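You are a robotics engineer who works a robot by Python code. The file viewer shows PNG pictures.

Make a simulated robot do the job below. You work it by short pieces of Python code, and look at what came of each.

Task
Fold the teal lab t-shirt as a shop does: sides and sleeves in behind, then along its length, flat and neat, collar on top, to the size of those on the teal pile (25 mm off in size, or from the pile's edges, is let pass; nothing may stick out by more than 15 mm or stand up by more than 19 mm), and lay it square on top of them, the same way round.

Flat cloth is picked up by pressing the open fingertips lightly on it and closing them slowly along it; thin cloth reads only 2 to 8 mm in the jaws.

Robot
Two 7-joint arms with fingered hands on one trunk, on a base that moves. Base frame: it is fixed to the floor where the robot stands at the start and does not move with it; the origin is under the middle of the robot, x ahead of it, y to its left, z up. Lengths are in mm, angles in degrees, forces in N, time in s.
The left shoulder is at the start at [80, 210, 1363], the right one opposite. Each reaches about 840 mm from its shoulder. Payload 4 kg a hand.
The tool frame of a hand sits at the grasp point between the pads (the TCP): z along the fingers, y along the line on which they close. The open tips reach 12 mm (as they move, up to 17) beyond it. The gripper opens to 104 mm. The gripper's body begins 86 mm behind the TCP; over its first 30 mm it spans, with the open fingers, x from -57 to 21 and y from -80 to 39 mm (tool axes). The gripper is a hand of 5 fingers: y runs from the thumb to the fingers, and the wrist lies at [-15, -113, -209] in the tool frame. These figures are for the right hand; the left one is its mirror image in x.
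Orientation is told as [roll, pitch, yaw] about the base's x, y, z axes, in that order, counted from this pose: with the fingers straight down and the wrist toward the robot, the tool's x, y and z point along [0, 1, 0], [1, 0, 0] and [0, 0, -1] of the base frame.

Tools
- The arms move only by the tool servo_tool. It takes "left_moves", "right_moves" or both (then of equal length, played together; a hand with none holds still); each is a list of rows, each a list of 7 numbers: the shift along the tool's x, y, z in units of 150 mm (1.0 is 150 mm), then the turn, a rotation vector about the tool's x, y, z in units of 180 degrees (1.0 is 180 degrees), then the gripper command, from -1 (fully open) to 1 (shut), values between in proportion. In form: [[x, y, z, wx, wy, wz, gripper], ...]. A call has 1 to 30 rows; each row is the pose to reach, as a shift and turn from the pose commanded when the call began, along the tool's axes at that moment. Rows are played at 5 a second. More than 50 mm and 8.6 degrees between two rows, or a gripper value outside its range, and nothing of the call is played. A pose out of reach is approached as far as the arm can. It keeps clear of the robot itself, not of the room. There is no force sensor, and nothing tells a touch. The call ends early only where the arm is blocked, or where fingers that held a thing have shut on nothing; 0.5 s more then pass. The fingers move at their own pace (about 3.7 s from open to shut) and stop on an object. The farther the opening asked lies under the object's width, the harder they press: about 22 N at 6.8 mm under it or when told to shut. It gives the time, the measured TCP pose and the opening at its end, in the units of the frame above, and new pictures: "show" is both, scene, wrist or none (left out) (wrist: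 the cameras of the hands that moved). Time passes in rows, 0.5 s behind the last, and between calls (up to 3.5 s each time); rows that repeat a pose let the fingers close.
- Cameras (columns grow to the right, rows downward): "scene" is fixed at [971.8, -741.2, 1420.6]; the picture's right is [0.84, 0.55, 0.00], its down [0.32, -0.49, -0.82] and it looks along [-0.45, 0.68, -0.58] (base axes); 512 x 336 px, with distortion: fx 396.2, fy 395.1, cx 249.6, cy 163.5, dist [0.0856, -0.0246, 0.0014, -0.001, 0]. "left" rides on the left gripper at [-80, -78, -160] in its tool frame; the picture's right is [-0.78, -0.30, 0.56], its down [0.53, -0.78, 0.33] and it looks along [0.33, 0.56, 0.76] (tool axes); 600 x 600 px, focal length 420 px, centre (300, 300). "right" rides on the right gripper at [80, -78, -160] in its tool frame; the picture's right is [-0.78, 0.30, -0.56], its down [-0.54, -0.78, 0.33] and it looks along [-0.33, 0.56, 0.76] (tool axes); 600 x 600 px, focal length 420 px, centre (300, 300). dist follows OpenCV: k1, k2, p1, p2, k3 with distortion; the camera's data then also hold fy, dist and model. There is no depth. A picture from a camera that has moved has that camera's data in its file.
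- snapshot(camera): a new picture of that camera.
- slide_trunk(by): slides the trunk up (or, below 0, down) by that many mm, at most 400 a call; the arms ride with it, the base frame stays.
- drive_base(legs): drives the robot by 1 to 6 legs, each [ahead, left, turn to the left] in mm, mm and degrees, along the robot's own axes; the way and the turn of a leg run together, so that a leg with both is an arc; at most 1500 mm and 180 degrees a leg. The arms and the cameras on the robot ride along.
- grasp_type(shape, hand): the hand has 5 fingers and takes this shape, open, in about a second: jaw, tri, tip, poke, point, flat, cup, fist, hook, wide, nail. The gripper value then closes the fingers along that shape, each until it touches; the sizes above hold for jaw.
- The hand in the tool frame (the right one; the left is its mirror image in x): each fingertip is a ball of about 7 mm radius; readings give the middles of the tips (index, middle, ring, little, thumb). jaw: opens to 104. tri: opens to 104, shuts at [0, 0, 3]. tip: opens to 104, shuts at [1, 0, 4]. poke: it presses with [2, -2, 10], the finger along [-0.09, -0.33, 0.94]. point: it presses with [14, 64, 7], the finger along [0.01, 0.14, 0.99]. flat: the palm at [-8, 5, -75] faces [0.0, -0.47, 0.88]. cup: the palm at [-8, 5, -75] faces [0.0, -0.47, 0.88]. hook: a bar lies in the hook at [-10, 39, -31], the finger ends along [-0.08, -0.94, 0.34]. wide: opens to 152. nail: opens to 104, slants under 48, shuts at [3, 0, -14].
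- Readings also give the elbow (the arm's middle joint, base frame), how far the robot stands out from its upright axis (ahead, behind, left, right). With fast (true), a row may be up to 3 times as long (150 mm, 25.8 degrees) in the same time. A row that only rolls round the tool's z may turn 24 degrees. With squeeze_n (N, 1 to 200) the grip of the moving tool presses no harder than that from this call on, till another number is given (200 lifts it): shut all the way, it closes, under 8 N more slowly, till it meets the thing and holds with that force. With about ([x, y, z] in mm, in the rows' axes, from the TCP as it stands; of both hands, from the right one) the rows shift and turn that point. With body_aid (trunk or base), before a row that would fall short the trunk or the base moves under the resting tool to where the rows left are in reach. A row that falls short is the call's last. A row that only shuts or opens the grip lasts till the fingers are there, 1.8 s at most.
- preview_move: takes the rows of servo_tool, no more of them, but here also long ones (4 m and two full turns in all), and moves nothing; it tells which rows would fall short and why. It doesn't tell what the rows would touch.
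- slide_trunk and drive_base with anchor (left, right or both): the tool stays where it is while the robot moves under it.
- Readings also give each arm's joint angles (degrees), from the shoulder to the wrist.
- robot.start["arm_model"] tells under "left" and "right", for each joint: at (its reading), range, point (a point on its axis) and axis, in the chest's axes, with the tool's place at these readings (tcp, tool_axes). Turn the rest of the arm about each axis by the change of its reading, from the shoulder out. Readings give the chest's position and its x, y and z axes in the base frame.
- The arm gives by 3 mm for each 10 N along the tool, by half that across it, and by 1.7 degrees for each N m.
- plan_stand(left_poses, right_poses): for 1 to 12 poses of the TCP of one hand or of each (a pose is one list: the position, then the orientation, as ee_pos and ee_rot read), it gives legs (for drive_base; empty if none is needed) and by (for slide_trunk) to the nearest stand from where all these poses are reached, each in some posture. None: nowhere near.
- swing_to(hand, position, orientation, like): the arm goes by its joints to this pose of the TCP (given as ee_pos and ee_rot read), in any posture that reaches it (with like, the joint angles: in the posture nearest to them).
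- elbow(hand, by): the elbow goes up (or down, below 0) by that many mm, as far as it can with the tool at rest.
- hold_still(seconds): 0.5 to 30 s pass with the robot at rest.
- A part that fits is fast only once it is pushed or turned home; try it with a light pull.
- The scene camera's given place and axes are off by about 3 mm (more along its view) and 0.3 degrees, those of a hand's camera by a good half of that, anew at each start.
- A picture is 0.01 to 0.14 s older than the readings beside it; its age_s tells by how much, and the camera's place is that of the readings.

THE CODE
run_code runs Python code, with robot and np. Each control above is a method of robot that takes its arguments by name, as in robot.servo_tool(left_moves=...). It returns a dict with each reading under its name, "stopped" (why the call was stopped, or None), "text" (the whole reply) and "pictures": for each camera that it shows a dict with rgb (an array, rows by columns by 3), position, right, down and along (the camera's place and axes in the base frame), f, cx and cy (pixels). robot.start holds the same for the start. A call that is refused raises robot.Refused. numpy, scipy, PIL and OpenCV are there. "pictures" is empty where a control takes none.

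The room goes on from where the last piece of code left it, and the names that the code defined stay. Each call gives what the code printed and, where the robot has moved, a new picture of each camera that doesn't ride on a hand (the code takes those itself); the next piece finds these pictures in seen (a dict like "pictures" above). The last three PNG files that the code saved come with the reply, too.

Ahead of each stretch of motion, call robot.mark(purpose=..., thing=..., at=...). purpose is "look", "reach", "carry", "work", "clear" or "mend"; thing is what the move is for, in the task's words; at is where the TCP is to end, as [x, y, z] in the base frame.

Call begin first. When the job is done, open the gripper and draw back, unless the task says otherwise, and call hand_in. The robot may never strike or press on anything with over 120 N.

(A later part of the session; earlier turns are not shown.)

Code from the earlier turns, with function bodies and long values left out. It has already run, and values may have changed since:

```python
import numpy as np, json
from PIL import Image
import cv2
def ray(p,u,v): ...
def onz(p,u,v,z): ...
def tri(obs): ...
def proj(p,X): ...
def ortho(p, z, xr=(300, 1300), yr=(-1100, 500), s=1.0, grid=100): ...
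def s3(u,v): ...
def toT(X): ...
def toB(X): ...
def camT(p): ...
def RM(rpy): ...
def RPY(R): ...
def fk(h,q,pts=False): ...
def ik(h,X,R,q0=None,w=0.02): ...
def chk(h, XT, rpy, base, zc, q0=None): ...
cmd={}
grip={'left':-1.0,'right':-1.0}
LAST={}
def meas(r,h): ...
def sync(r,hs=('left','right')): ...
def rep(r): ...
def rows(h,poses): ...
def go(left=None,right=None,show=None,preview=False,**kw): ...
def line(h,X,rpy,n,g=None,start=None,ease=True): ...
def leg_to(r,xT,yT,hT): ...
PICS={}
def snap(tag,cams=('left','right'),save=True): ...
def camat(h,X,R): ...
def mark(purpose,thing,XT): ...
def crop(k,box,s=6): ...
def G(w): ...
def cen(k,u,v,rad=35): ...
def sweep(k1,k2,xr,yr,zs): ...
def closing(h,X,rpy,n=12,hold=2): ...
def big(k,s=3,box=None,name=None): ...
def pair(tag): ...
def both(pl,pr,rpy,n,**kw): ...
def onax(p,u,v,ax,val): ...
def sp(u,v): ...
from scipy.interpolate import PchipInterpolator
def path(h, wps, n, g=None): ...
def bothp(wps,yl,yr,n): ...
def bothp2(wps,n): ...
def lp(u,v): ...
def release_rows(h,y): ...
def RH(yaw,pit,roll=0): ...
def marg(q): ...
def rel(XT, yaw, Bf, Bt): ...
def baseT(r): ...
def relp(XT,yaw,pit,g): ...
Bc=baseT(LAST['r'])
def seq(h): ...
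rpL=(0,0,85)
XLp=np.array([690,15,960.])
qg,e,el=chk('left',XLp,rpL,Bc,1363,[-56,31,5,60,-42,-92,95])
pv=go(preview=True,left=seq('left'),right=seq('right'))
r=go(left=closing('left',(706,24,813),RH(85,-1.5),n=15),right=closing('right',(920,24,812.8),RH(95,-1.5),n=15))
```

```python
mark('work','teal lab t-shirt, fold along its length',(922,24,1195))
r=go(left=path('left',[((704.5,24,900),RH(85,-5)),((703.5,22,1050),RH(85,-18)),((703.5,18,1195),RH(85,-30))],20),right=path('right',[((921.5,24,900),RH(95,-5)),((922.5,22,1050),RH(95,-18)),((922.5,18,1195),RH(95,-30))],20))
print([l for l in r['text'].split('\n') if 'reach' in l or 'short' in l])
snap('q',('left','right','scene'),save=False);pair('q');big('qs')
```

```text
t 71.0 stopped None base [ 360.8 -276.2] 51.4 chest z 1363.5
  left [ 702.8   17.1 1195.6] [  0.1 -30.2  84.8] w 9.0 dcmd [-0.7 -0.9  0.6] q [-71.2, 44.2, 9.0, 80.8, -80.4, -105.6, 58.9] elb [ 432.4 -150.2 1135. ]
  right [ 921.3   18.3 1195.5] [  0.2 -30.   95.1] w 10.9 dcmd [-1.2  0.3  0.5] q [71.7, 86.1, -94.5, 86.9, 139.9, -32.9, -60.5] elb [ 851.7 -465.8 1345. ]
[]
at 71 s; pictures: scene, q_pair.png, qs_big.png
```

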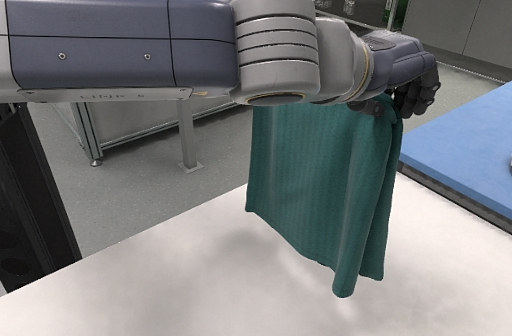

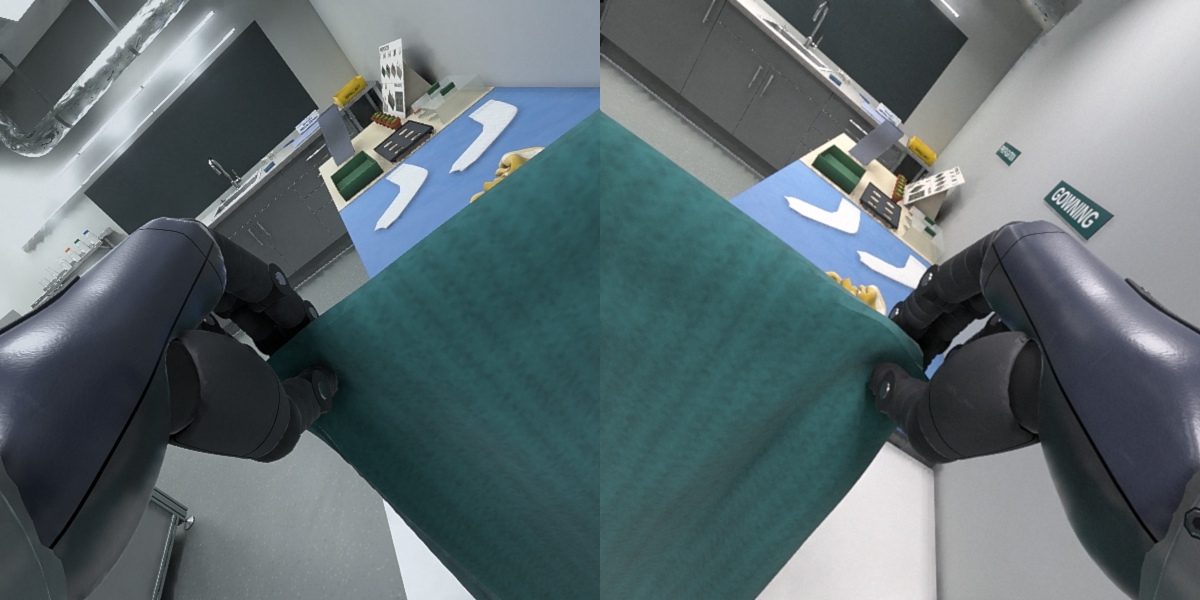

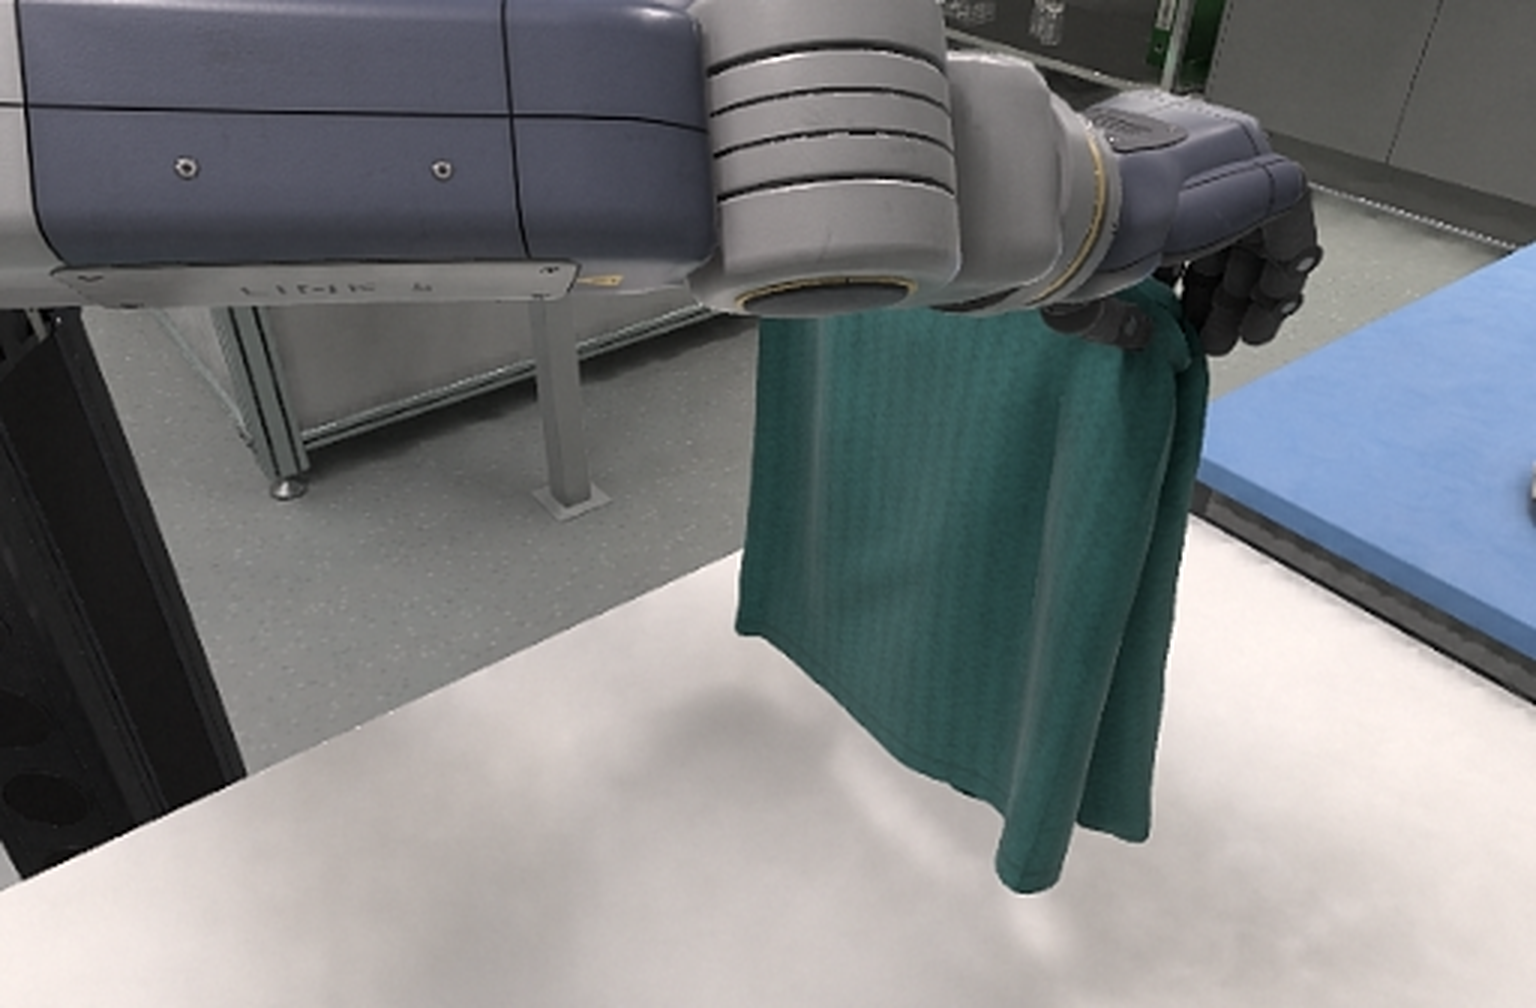

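```python
Sx=PICS['qs']
for nm,uv in[('tube',(1025,893)),('tubeL',(997,868)),('tubeR',(1058,880)),('hem kink',(1003,815)),('hem mid',(900,760)),('hem near',(738,630)),('shoulder far',(1147,840)),('shoulder2',(1078,822))]:
    print(nm,[onz(Sx,*sp(*uv),z) for z in(880,895)])
big('qs',7,(230,85,420,310))
```

```text
tube [array([937.9, -11.2, 880. ]), array([944.3, -21. , 895. ])]
tubeL [array([918.4, -11.6, 880. ]), array([925.3, -21.3, 895. ])]
tubeR [array([942.7,   9. , 880. ]), array([949. ,  -1.4, 895. ])]
hem kink [array([895.9,  17.3, 880. ]), array([903.4,   6.7, 895. ])]
hem mid [array([831.9,  -1.7, 880. ]), array([841.1, -11.8, 895. ])]
hem near [array([682.5, -11. , 880. ]), array([695.9, -20.8, 895. ])]
shoulder far [array([954. ,  68.3, 880. ]), array([959.9,  56.3, 895. ])]
shoulder2 [array([923.9,  47.4, 880. ]), array([930.6,  36. , 895. ])]
at 71 s; pictures: qs_big.png
```

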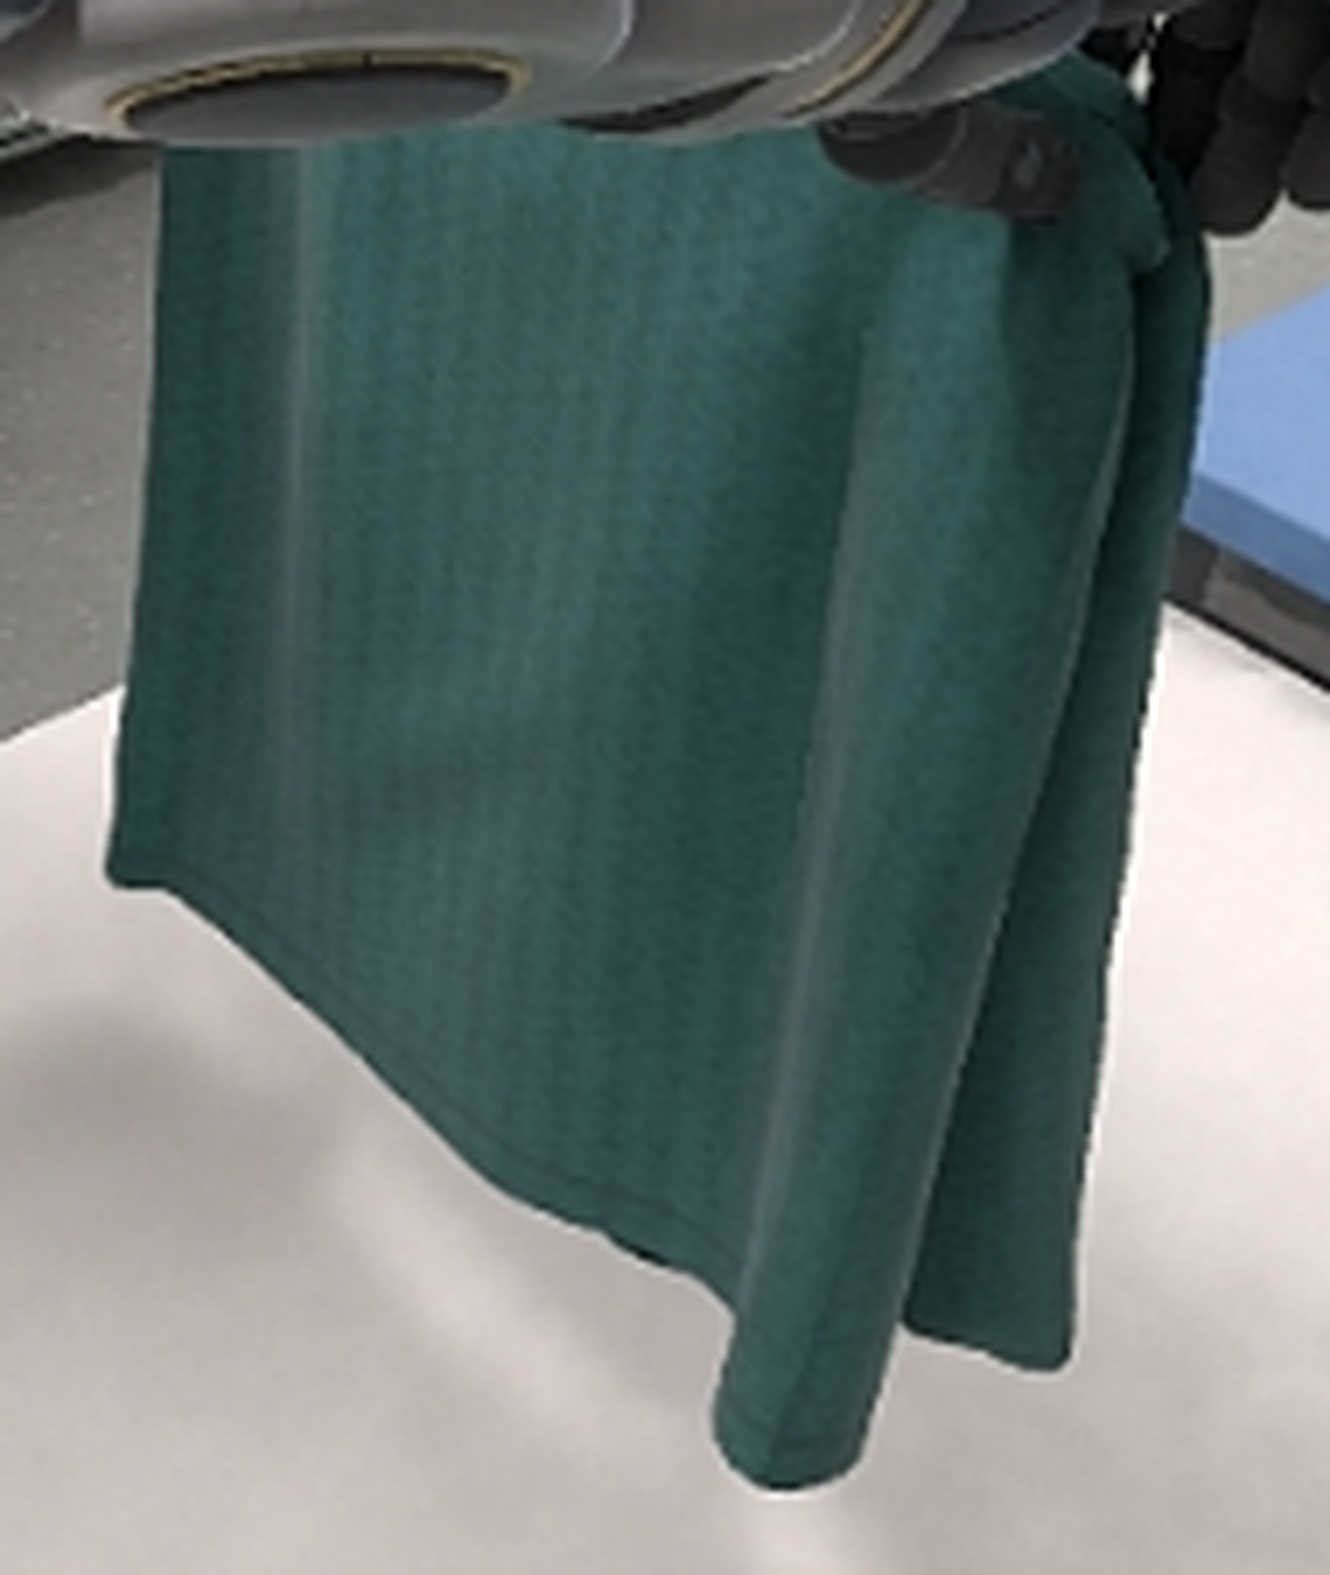

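```python
Image.fromarray(np.hstack([ortho(PICS[k],0,xr=(0,1100),yr=(-1400,0),s=0.45,grid=200) for k in('0r','br')])).save('o1.png')
Bc=baseT(LAST['r']);B2=(385,-475,0)
LAY=[(1205,1165,-30),(1195,1122,-30),(1140,1114,-30),(1000,988,-30),(900,896,-32),(836,846,-35),(825,860,-35),(790,870,-35),(770,980,-10)]
def seq2(h):
    y2,toe=(-441,-5) if h=='left' else (-660,5);out=[]
    for xx,z,pit in LAY:
        X,y=rel((xx,y2,z),toe,B2,Bc);out.append((X,RM(RH(y,pit)),1))
    return out
pv=go(preview=True,left=seq2('left'),right=seq2('right'))
Image.fromarray(ortho(PICS['br'],827,xr=(750,1250),yr=(-800,-300),s=2.0,grid=50)).save('o2.png')
```

```text
every row is in reach
left fingertips at the last pose, as now bent (base frame): [[572.0, -152.0, 978.0], [563.0, -137.0, 979.0], [551.0, -125.0, 981.0], [543.0, -112.0, 994.0], [554.0, -156.0, 980.0]]
right fingertips at the last pose, as now bent (base frame): [[678.0, -325.0, 979.0], [687.0, -340.0, 979.0], [691.0, -356.0, 981.0], [700.0, -369.0, 994.0], [666.0, -339.0, 981.0]]
at 71 s; pictures: scene, o1.png, o2.png
```

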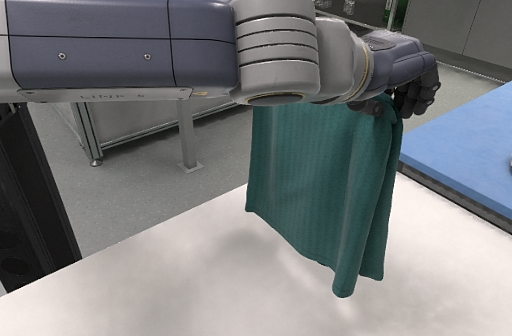

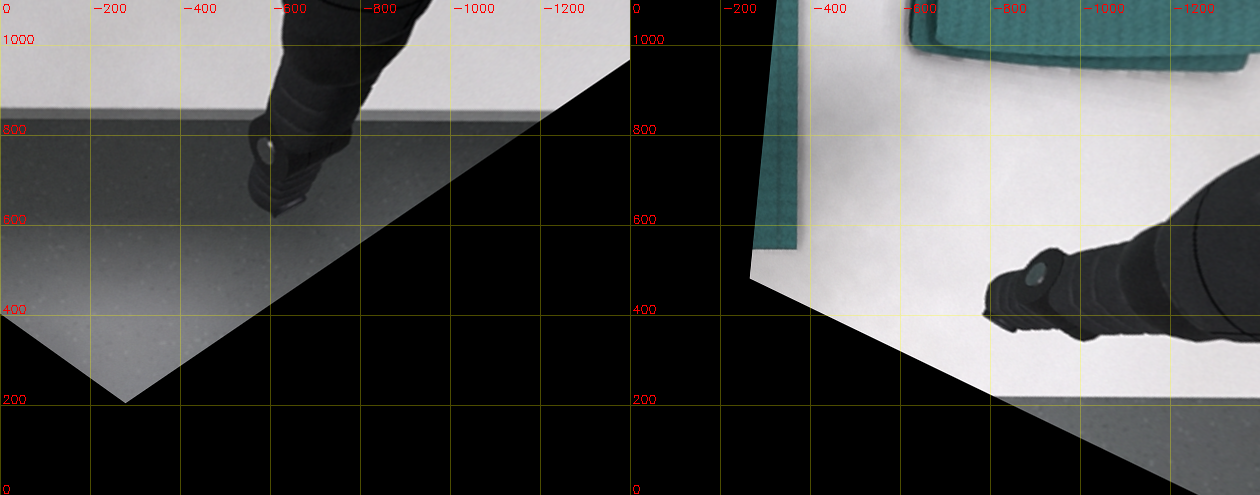

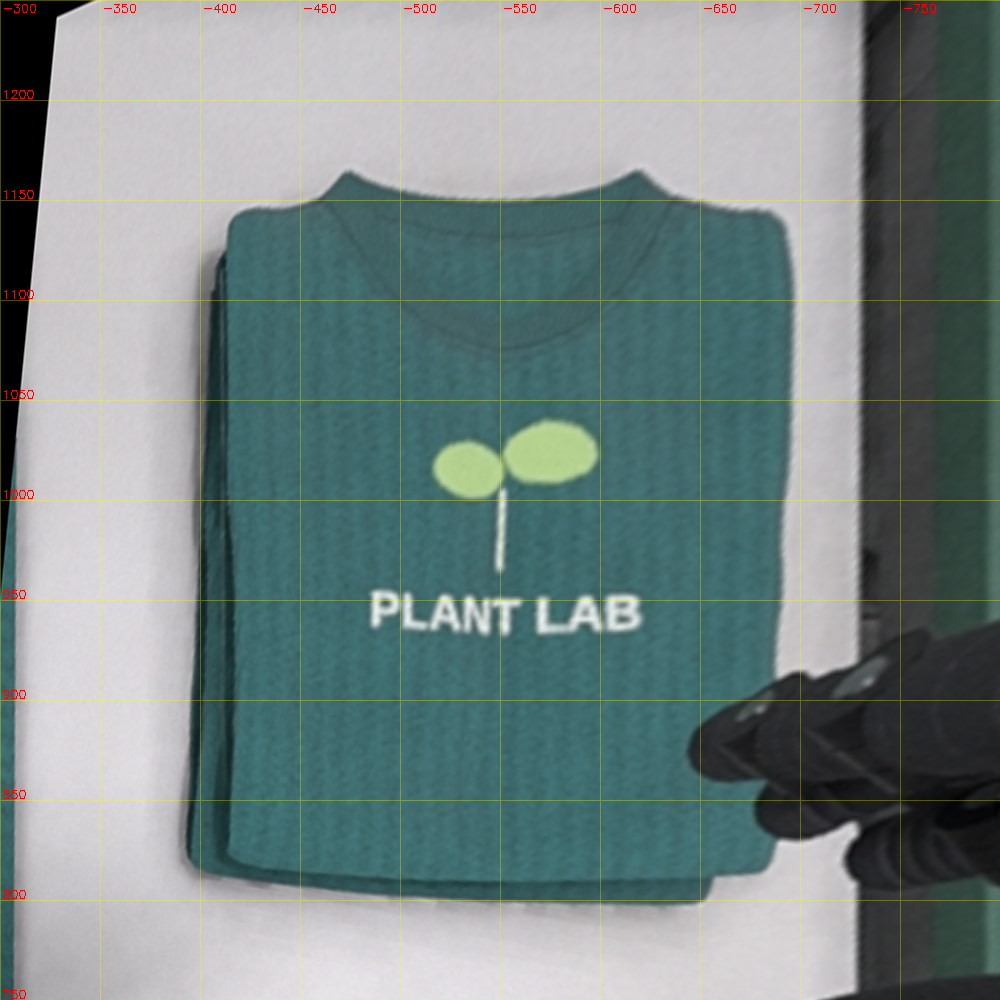

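```python
lg=leg_to(LAST['r'],*B2);print(lg)
mark('carry','teal lab t-shirt to the teal pile',(965,-730,1195))
r=robot.drive_base(legs=[lg]);sync(r);rep(r)
snap('r',('left','right','scene'),save=False);pair('r')
```

```text
[-66.63668287389577, -196.0797105386461, -51.4]
t 74.5 stopped None base [ 389.8 -477.7] 1.0 chest z 1363.5
  left [ 832.1 -553.2 1195.7] [  0.1 -30.3  34.3] w 8.4 dcmd [0. 0. 0.] q [-71.2, 44.2, 8.9, 80.7, -80.4, -105.6, 58.9] elb [ 530.8 -449.6 1135. ]
  right [ 971.9 -721.  1195.2] [  0.2 -30.1  44.5] w 9.2 dcmd [0. 0. 0.] q [71.8, 86.0, -94.5, 86.9, 139.9, -32.9, -60.6] elb [ 553.7 -974.4 1344. ]
at 75 s; pictures: scene, r_pair.png
```

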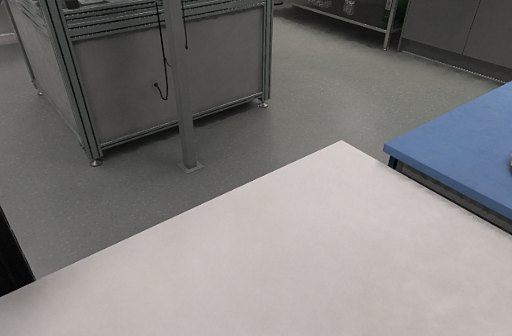

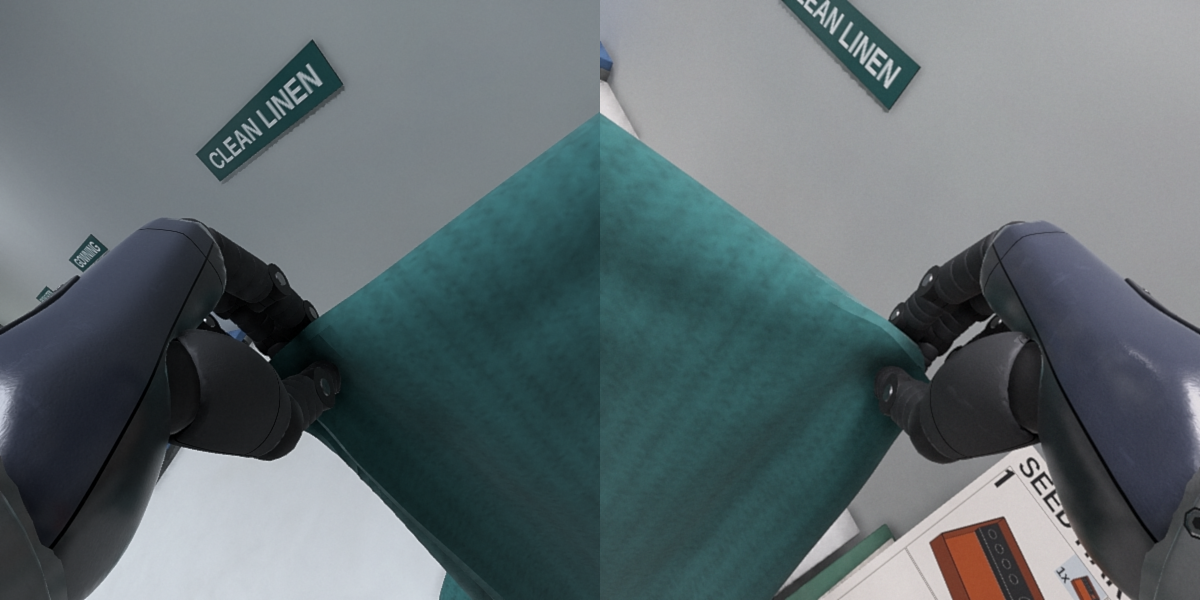

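```python
SEP=218.5
def pairpath(wps,n,sep=None):
    # wps: (x,y,z,yaw,pitch) of the middle between the hands
    c=(cmd['left'][0]+cmd['right'][0])/2;d=cmd['left'][0]-cmd['right'][0]
    yaw0=np.degrees(np.arctan2(d[1],d[0]))-90;s0=np.linalg.norm(d[:2]);pit0=(RPY(cmd['left'][1])[1]+RPY(cmd['right'][1])[1])/2
    W=np.array([[*c,yaw0,pit0]]+[list(w) for w in wps],float)
    dd=np.r_[0,np.cumsum(np.linalg.norm(np.diff(W[:,:3],axis=0),axis=1)+1.5*abs(np.diff(W[:,3]))+abs(np.diff(W[:,4]))+1e-3)];dd/=dd[-1]
    f=PchipInterpolator(dd,W);out={'left':[],'right':[]}
    for i in range(1,n+1):
        t=i/n;s=0.45*t+0.55*(3*t*t-2*t**3);w=f(s);a=np.radians(w[3]);sp_=s0 if sep is None else s0+(sep-s0)*t
        e=np.array([-np.sin(a),np.cos(a),0])*sp_/2
        out['left'].append((w[:3]+e,RM(RH(w[3]-5,w[4])),grip['left']));out['right'].append((w[:3]-e,RM(RH(w[3]+5,w[4])),grip['right']))
    return out
m=pairpath([(1020,-580,1196,16,-27),(1150,-552,1190,1,-24),(1197,-550,1165,0,-23)],20,sep=SEP)
pv=go(preview=True,**m)
assert 'every row is in reach' in pv['text']
mark('carry','teal lab t-shirt to the teal pile',(1197,-659,1165))
r=go(**m);print([l for l in r['text'].split('\n') if 'reach' in l or 'short' in l])
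snap('s',('left','right'),save=False);pair('s')
```

```text
every row is in reach
left fingertips at the last pose, as now bent (base frame): [[987.0, -835.0, 1166.0], [992.0, -819.0, 1166.0], [993.0, -802.0, 1167.0], [996.0, -786.0, 1179.0], [972.0, -826.0, 1164.0]]
right fingertips at the last pose, as now bent (base frame): [[916.0, -1027.0, 1167.0], [911.0, -1043.0, 1166.0], [900.0, -1057.0, 1167.0], [892.0, -1070.0, 1180.0], [897.0, -1027.0, 1164.0]]
t 83.3 stopped None base [ 389.8 -477.7] 1.0 chest z 1363.7
  left [1197.4 -439.8 1165.1] [ -0.  -23.2  -4.8] w 5.9 dcmd [0.4 1.  0.1] q [-22.0, 68.6, 20.8, 35.0, -25.3, -41.3, 6.3] elb [ 719.6 -369.1 1237. ]
  right [1196.9 -658.3 1164.7] [ -0.1 -23.1   4.9] w 5.2 dcmd [-0.1  0.9 -0.3] q [19.8, 69.8, -52.7, 46.9, 33.0, -41.8, 18.5] elb [ 732.4 -790.2 1249. ]
[]
at 84 s; pictures: scene, s_pair.png
```

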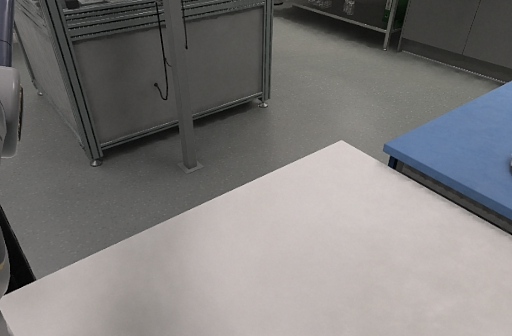

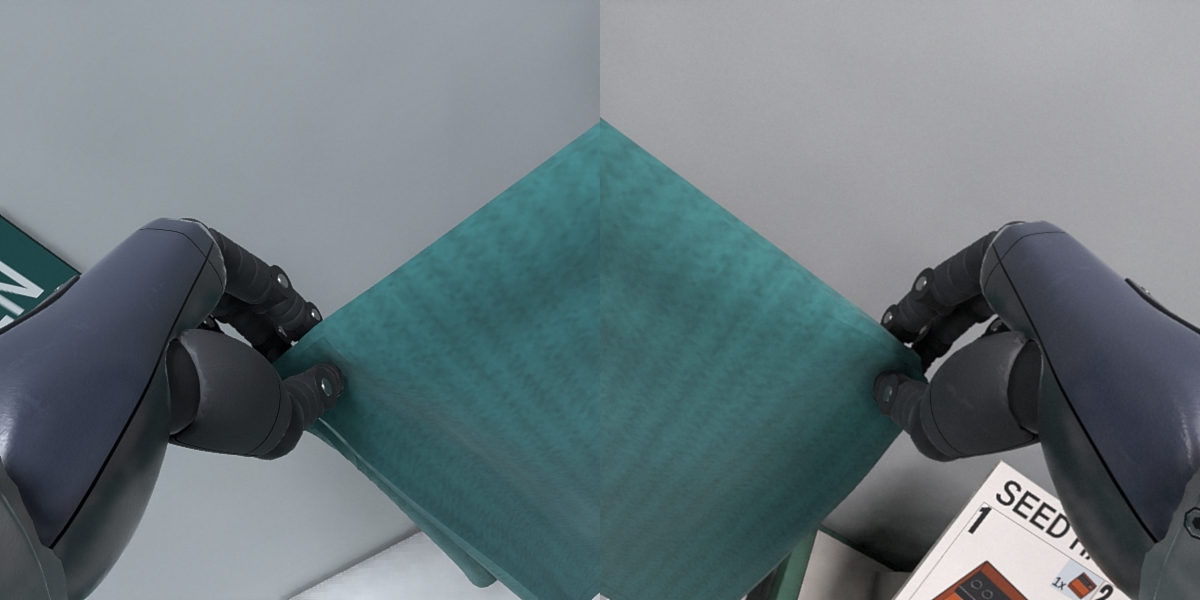

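```python
m=pairpath([(1188,-550,1124,0,-22),(1142,-550,1113,0,-19),(1090,-550,1072,0,-16),(1030,-550,1016,0,-14)],14,sep=216)
mark('carry','teal lab t-shirt onto the teal pile',(1030,-658,1016))
r=go(**m);print([l for l in r['text'].split('\n') if 'reach' in l or 'short' in l])
snap('t',('left','right'),save=False);pair('t')
Image.fromarray(np.hstack([ortho(PICS[k],830,xr=(900,1300),yr=(-750,-350),s=1.7,grid=50) for k in('tl','tr')])).save('o1.png')
```

```text
t 87.3 stopped None base [ 389.8 -477.7] 1.0 chest z 1364.2
  left [1030.3 -441.5 1015.5] [ -0.1 -13.8  -4.9] w 5.7 dcmd [ 0.3  0.5 -0.5] q [-36.6, 33.6, 24.8, 72.7, -20.0, -52.7, 7.9] elb [ 585.3 -359.5 1104. ]
  right [1030.5 -656.3 1016.7] [  0.  -14.2   4.9] w 5.0 dcmd [0.5 1.7 0.7] q [40.6, 39.7, -64.0, 81.6, 15.9, -51.5, 25.2] elb [ 606. -817. 1128.]
[]
at 87 s; pictures: scene, t_pair.png, o1.png
```

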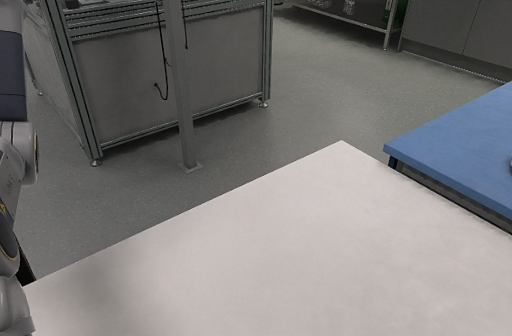

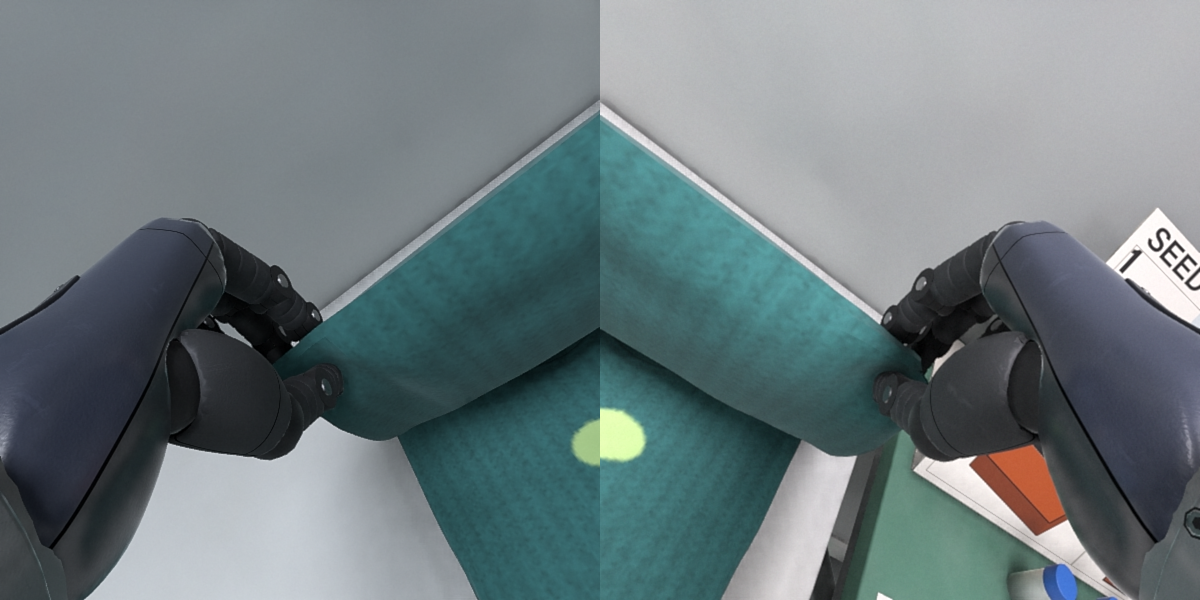

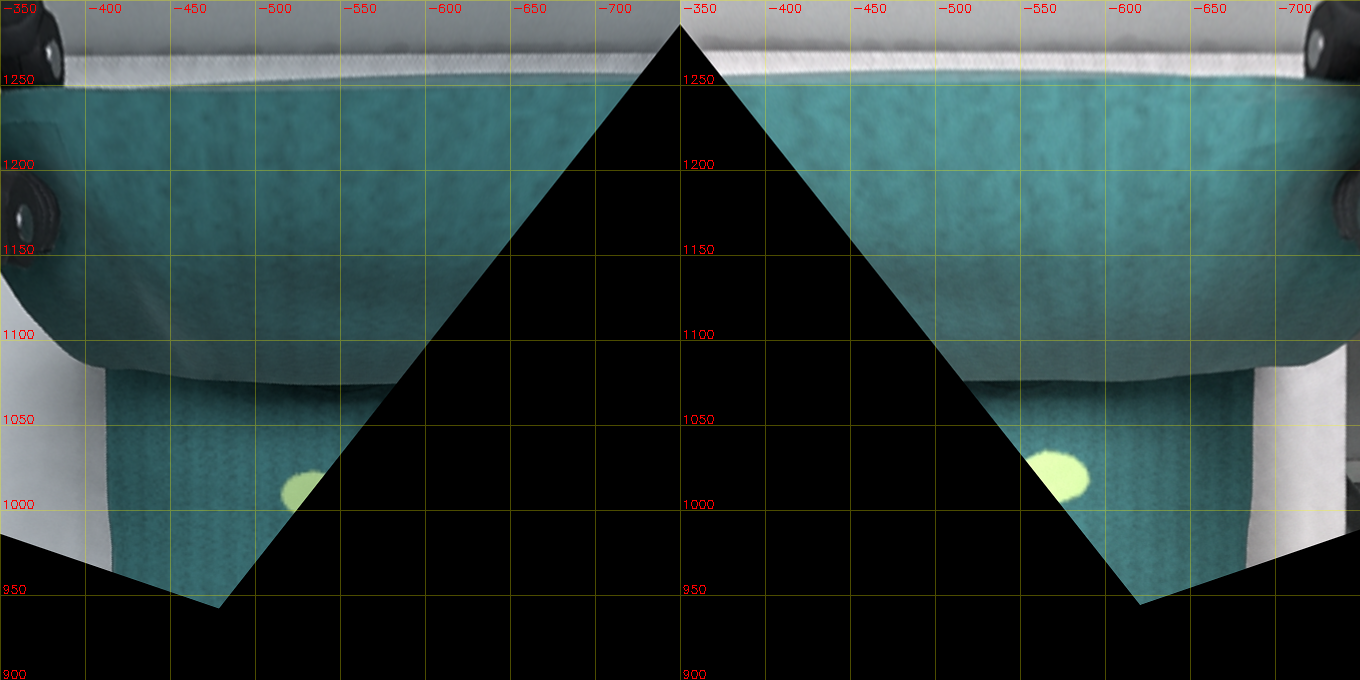

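```python
m=pairpath([(950,-550,944,0,-21),(890,-550,894,0,-27),(846,-550,862,0,-32)],13,sep=215)
mark('carry','teal lab t-shirt onto the teal pile',(846,-658,862))
r=go(**m);print([l for l in r['text'].split('\n') if 'reach' in l or 'short' in l])
snap('u',('left','right'),save=False);pair('u')
Image.fromarray(np.hstack([ortho(PICS[k],842,xr=(780,1280),yr=(-750,-350),s=1.7,grid=50) for k in('ul','ur')])).save('o1.png')
```

```text
t 90.7 stopped None base [ 389.8 -477.7] 1.0 chest z 1363.4
  left [ 847.  -441.5  862.6] [ -0.5 -31.8  -4.9] w 5.7 dcmd [1.  1.  0.6] q [-59.0, -8.7, 15.0, 77.4, -80.7, -34.5, 97.2] elb [ 429.7 -212.9 1070. ]
  right [ 846.4 -656.3  862.3] [  0.1 -31.9   4.9] w 4.9 dcmd [0.4 1.2 0.3] q [44.4, -22.1, -23.2, 84.5, 88.6, -21.2, -107.0] elb [ 375.5 -601.9 1092. ]
[]
at 91 s; pictures: scene, u_pair.png, o1.png
```

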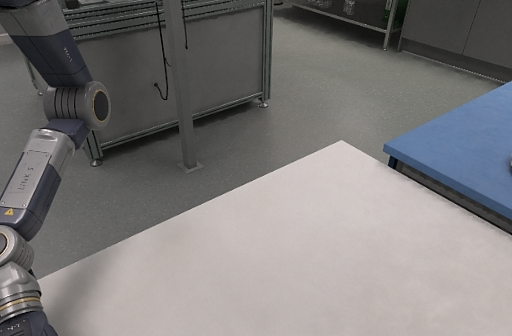

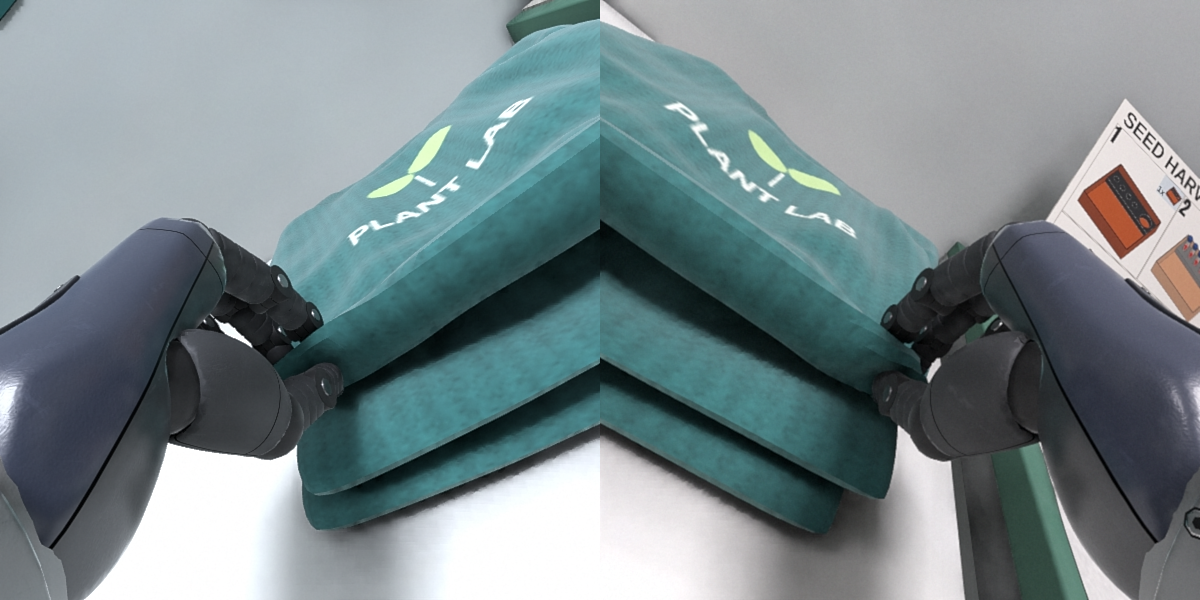

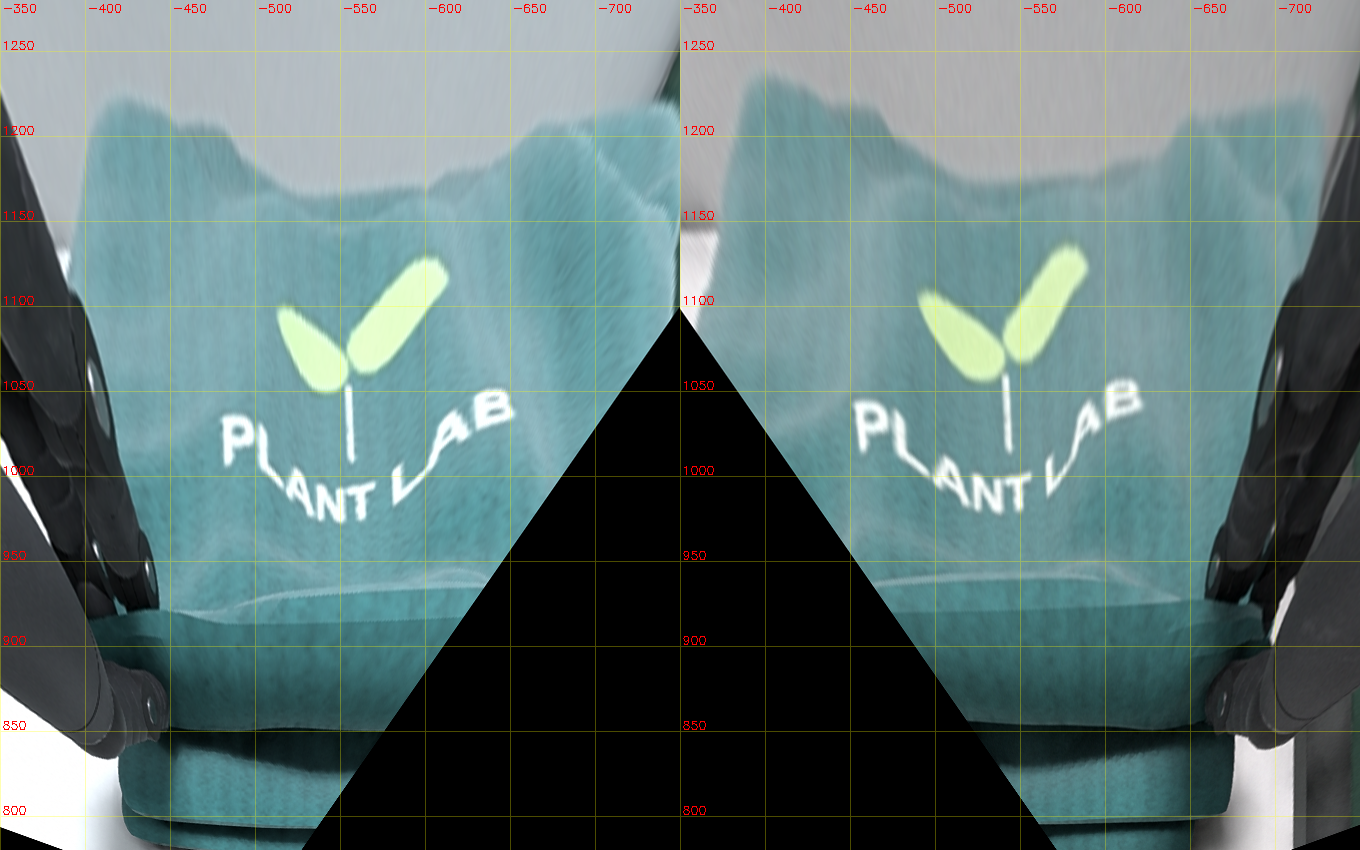

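```python
def o2(k,x,y,z=842):
    u,v=proj(PICS[k],np.array([x,y,z],float));return (PICS[k],float(u),float(v))
def px2(c,r_,off): return 1280-r_/1.7,-350-(c-off)/1.7
for nm,a,b in[('stem top',(348,388),(1005,378)),('stem bot',(352,461),(1010,451)),('junction',(348,357),(1003,345)),('P top',(224,419),(857,402)),('P bot',(227,464),(863,448)),('T bot',(358,518),(1016,510)),('B top',(495,391),(1125,381)),('leaf1 tip',(284,308),(924,293)),('leaf2 tip',(432,259),(1070,247)),('sh L',(125,97),(765,72))]:
    print(nm,tri([o2('ul',*px2(*a,0)),o2('ur',*px2(*b,680))]))
print(PICS['ul']['position'],PICS['ur']['position'])
big('ul',2.5,(230,0,600,400));big('ur',2.5,(0,0,370,400))
```

```text
stem top (array([1002.6, -548.3,  858.4]), [0.8, 0.8])
stem bot (array([ 967.4, -550.6,  857.8]), [0.9, 0.9])
junction (array([1014.8, -547.9,  859.6]), [0.9, 0.9])
P top (array([ 954.9, -487.8,  869.5]), [1.2, 1.2])
P bot (array([ 938.5, -488.8,  868.1]), [1.3, 1.3])
T bot (array([ 937.9, -553.6,  857.9]), [0.8, 0.8])
B top (array([ 953.8, -605.5,  873.4]), [0.7, 0.7])
leaf1 tip (array([1013. , -515.1,  867.1]), [1.0, 1.0])
leaf2 tip (array([1026.3, -581.8,  869.3]), [0.7, 0.7])
sh L (array([1123.2, -439.4,  864.7]), [1.3, 1.3])
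[ 689.5 -507.7  956.8] [ 689.6 -589.2  957.3]
at 91 s; pictures: ul_big.png, ur_big.png
```

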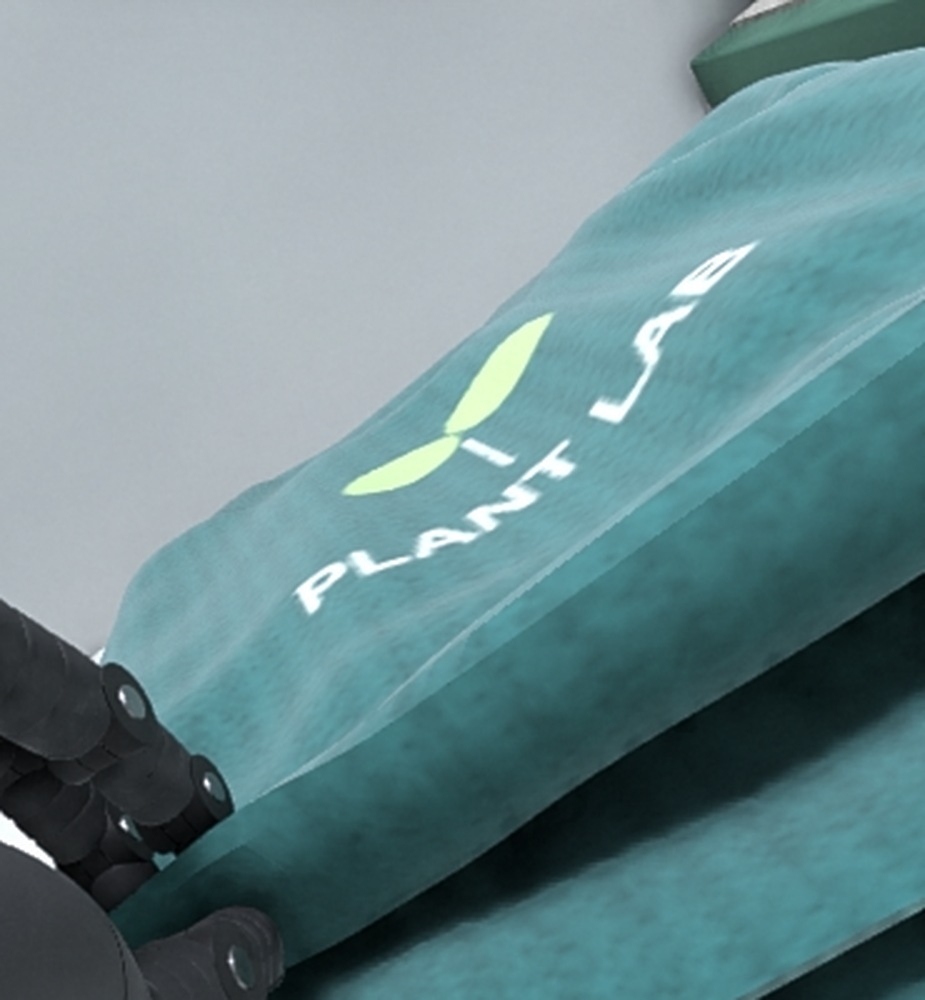

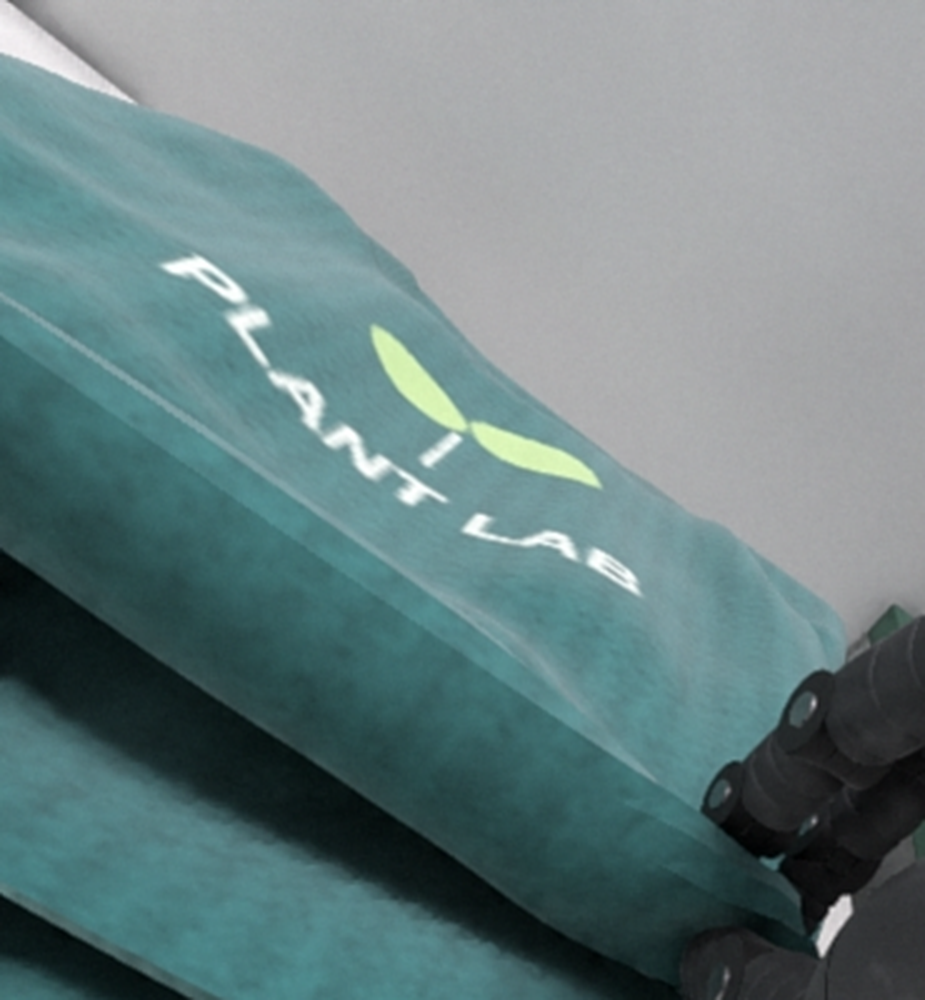

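```python
def blobs(k,minA=20):
    im=PICS[k]['rgb'].astype(int);m=((im[...,1]>im[...,2]+28)&(im[...,0]>95)&(im[...,1]>im[...,0]+5)).astype(np.uint8)
    m=cv2.morphologyEx(m,cv2.MORPH_OPEN,np.ones((3,3),np.uint8))
    n,lab,st,ce=cv2.connectedComponentsWithStats(m);return [(ce[i].round(1),st[i,4]) for i in range(1,n) if st[i,4]>minA]
def match_h(k1,k2,xr,yr,zs,s=1.5,lo=0.8,hi=8):
    out=[]
    for z in zs:
        g=[]
        for k in(k1,k2):
            a=ortho(PICS[k],z,xr=xr,yr=yr,s=s,grid=0).astype('f4').mean(-1);a=cv2.GaussianBlur(a,(0,0),lo*s)-cv2.GaussianBlur(a,(0,0),hi*s);g.append((a-a.mean())/a.std())
        out.append((g[0]*g[1]).mean())
    return float(zs[int(np.argmax(out))]),round(float(max(out)),2)
zs=np.arange(795,850,0.5)
for a,b in[('nl','nr'),('ol','or'),('nl','ls'),('nr','ls'),('ol','ls'),('or','ls'),('nl','ol'),('nr','or')]:
    print(a,b,'text',match_h(a,b,(780,850),(140,180),zs),'leaf',match_h(a,b,(785,845),(205,255),zs))
print('pile',match_h('tl','br',(995,1030),(-524,-505),zs,s=3),match_h('tr','br',(1005,1045),(-605,-578),zs,s=3),match_h('ir','br',(920,1050),(-630,-480),zs),match_h('hr','br',(920,1050),(-630,-480),zs))
print('pile near part',match_h('ul','br',(805,830),(-500,-405),zs,s=3),match_h('ur','br',(795,830),(-700,-620),zs,s=3))
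Image.fromarray(np.vstack([np.hstack([ortho(PICS[k],z,xr=(760,880),yr=(-720,-380),s=2,grid=50) for k in('ul','ur')]) for z in(810,820,830)])).save('o1.png')
```

```text
nl nr text (820.5, 0.62) leaf (824.0, 0.68)
ol or text (818.5, 0.51) leaf (814.5, 0.44)
nl ls text (821.5, 0.42) leaf (824.5, 0.25)
nr ls text (822.5, 0.89) leaf (824.5, 0.73)
ol ls text (801.5, 0.34) leaf (802.5, 0.17)
or ls text (795.0, 0.25) leaf (811.5, 0.2)
nl ol text (810.5, 0.87) leaf (807.0, 0.88)
nr or text (811.5, 0.88) leaf (807.5, 0.89)
pile (833.0, 0.69) (838.5, 0.99) (830.0, 0.88) (837.5, 0.75)
pile near part (820.0, 0.57) (797.0, 0.74)
at 91 s; pictures: o1.png
```

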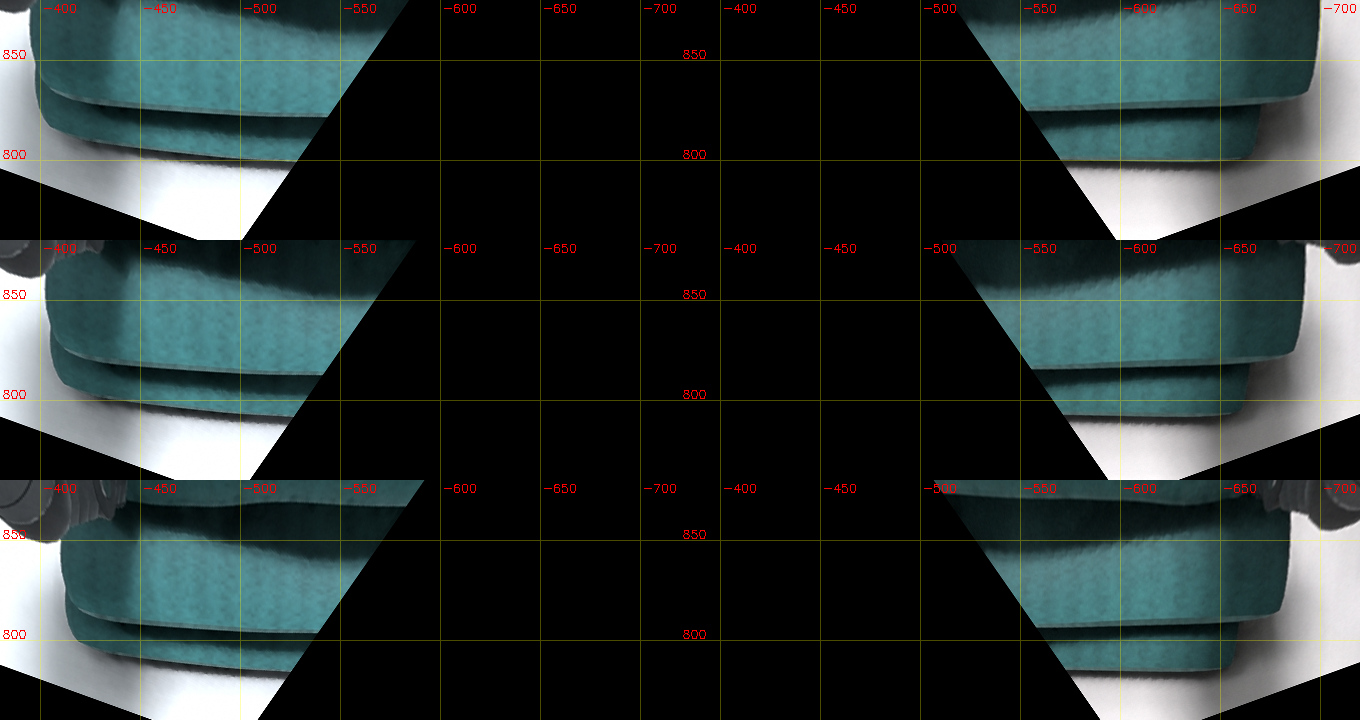

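```python
m=pairpath([(825,-549.5,849,0,-34)],4,sep=214)
save=dict(cmd);ex={}
def release_rows2(h,start):
    X0,Ra=start[:2];out=[]
    for dx,dz,w in[(0,1,13),(-1,3,19),(-2,5,25),(-3,7,31),(-5,9,36),(-13,11,40),(-24,15,43),(-35,26,46)]:
        out.append((X0+np.array([dx,0,dz]),Ra,G(w)))
    return out
for h,y,toe in(('left',-425,-5),('right',-675,5)):
    a=m[h]+release_rows2(h,m[h][-1]);ex[h]=a+line(h,(800,y,960),RH(toe,-12),6,G(56),start=a[-1])
pv=go(preview=True,**ex)
mark('carry','teal lab t-shirt onto the teal pile',(825,-657,849))
r=go(**m);print([l for l in r['text'].split('\n') if 'reach' in l or 'short' in l])
snap('v',('left','right'),save=False);pair('v')
Image.fromarray(np.vstack([np.hstack([ortho(PICS[k],z,xr=(760,880),yr=(-720,-380),s=2,grid=50) for k in('vl','vr')]) for z in(823,840)])).save('o1.png')
```

```text
every row is in reach
left fingertips at the last pose, as now bent (base frame): [[618.0, -685.0, 958.0], [624.0, -667.0, 958.0], [624.0, -651.0, 961.0], [630.0, -637.0, 973.0], [602.0, -676.0, 958.0]]
right fingertips at the last pose, as now bent (base frame): [[536.0, -903.0, 957.0], [532.0, -923.0, 958.0], [520.0, -936.0, 960.0], [515.0, -950.0, 973.0], [518.0, -907.0, 958.0]]
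t 92.1 stopped None base [ 389.8 -477.7] 1.0 chest z 1363.5
  left [ 827.3 -441.5  853.1] [ -0.5 -34.6  -4.6] w 5.9 dcmd [2.3 1.  4.1] q [-61.2, -10.6, 12.2, 74.8, -89.3, -39.7, 108.6] elb [ 426.9 -202.2 1072. ]
  right [ 826.9 -655.4  853.7] [ -0.3 -34.6   5.1] w 4.6 dcmd [1.9 1.1 4.7] q [48.8, -25.5, -21.4, 82.2, 100.2, -28.1, -123.0] elb [ 371.5 -582.  1101. ]
[]
at 92 s; pictures: scene, v_pair.png, o1.png
```

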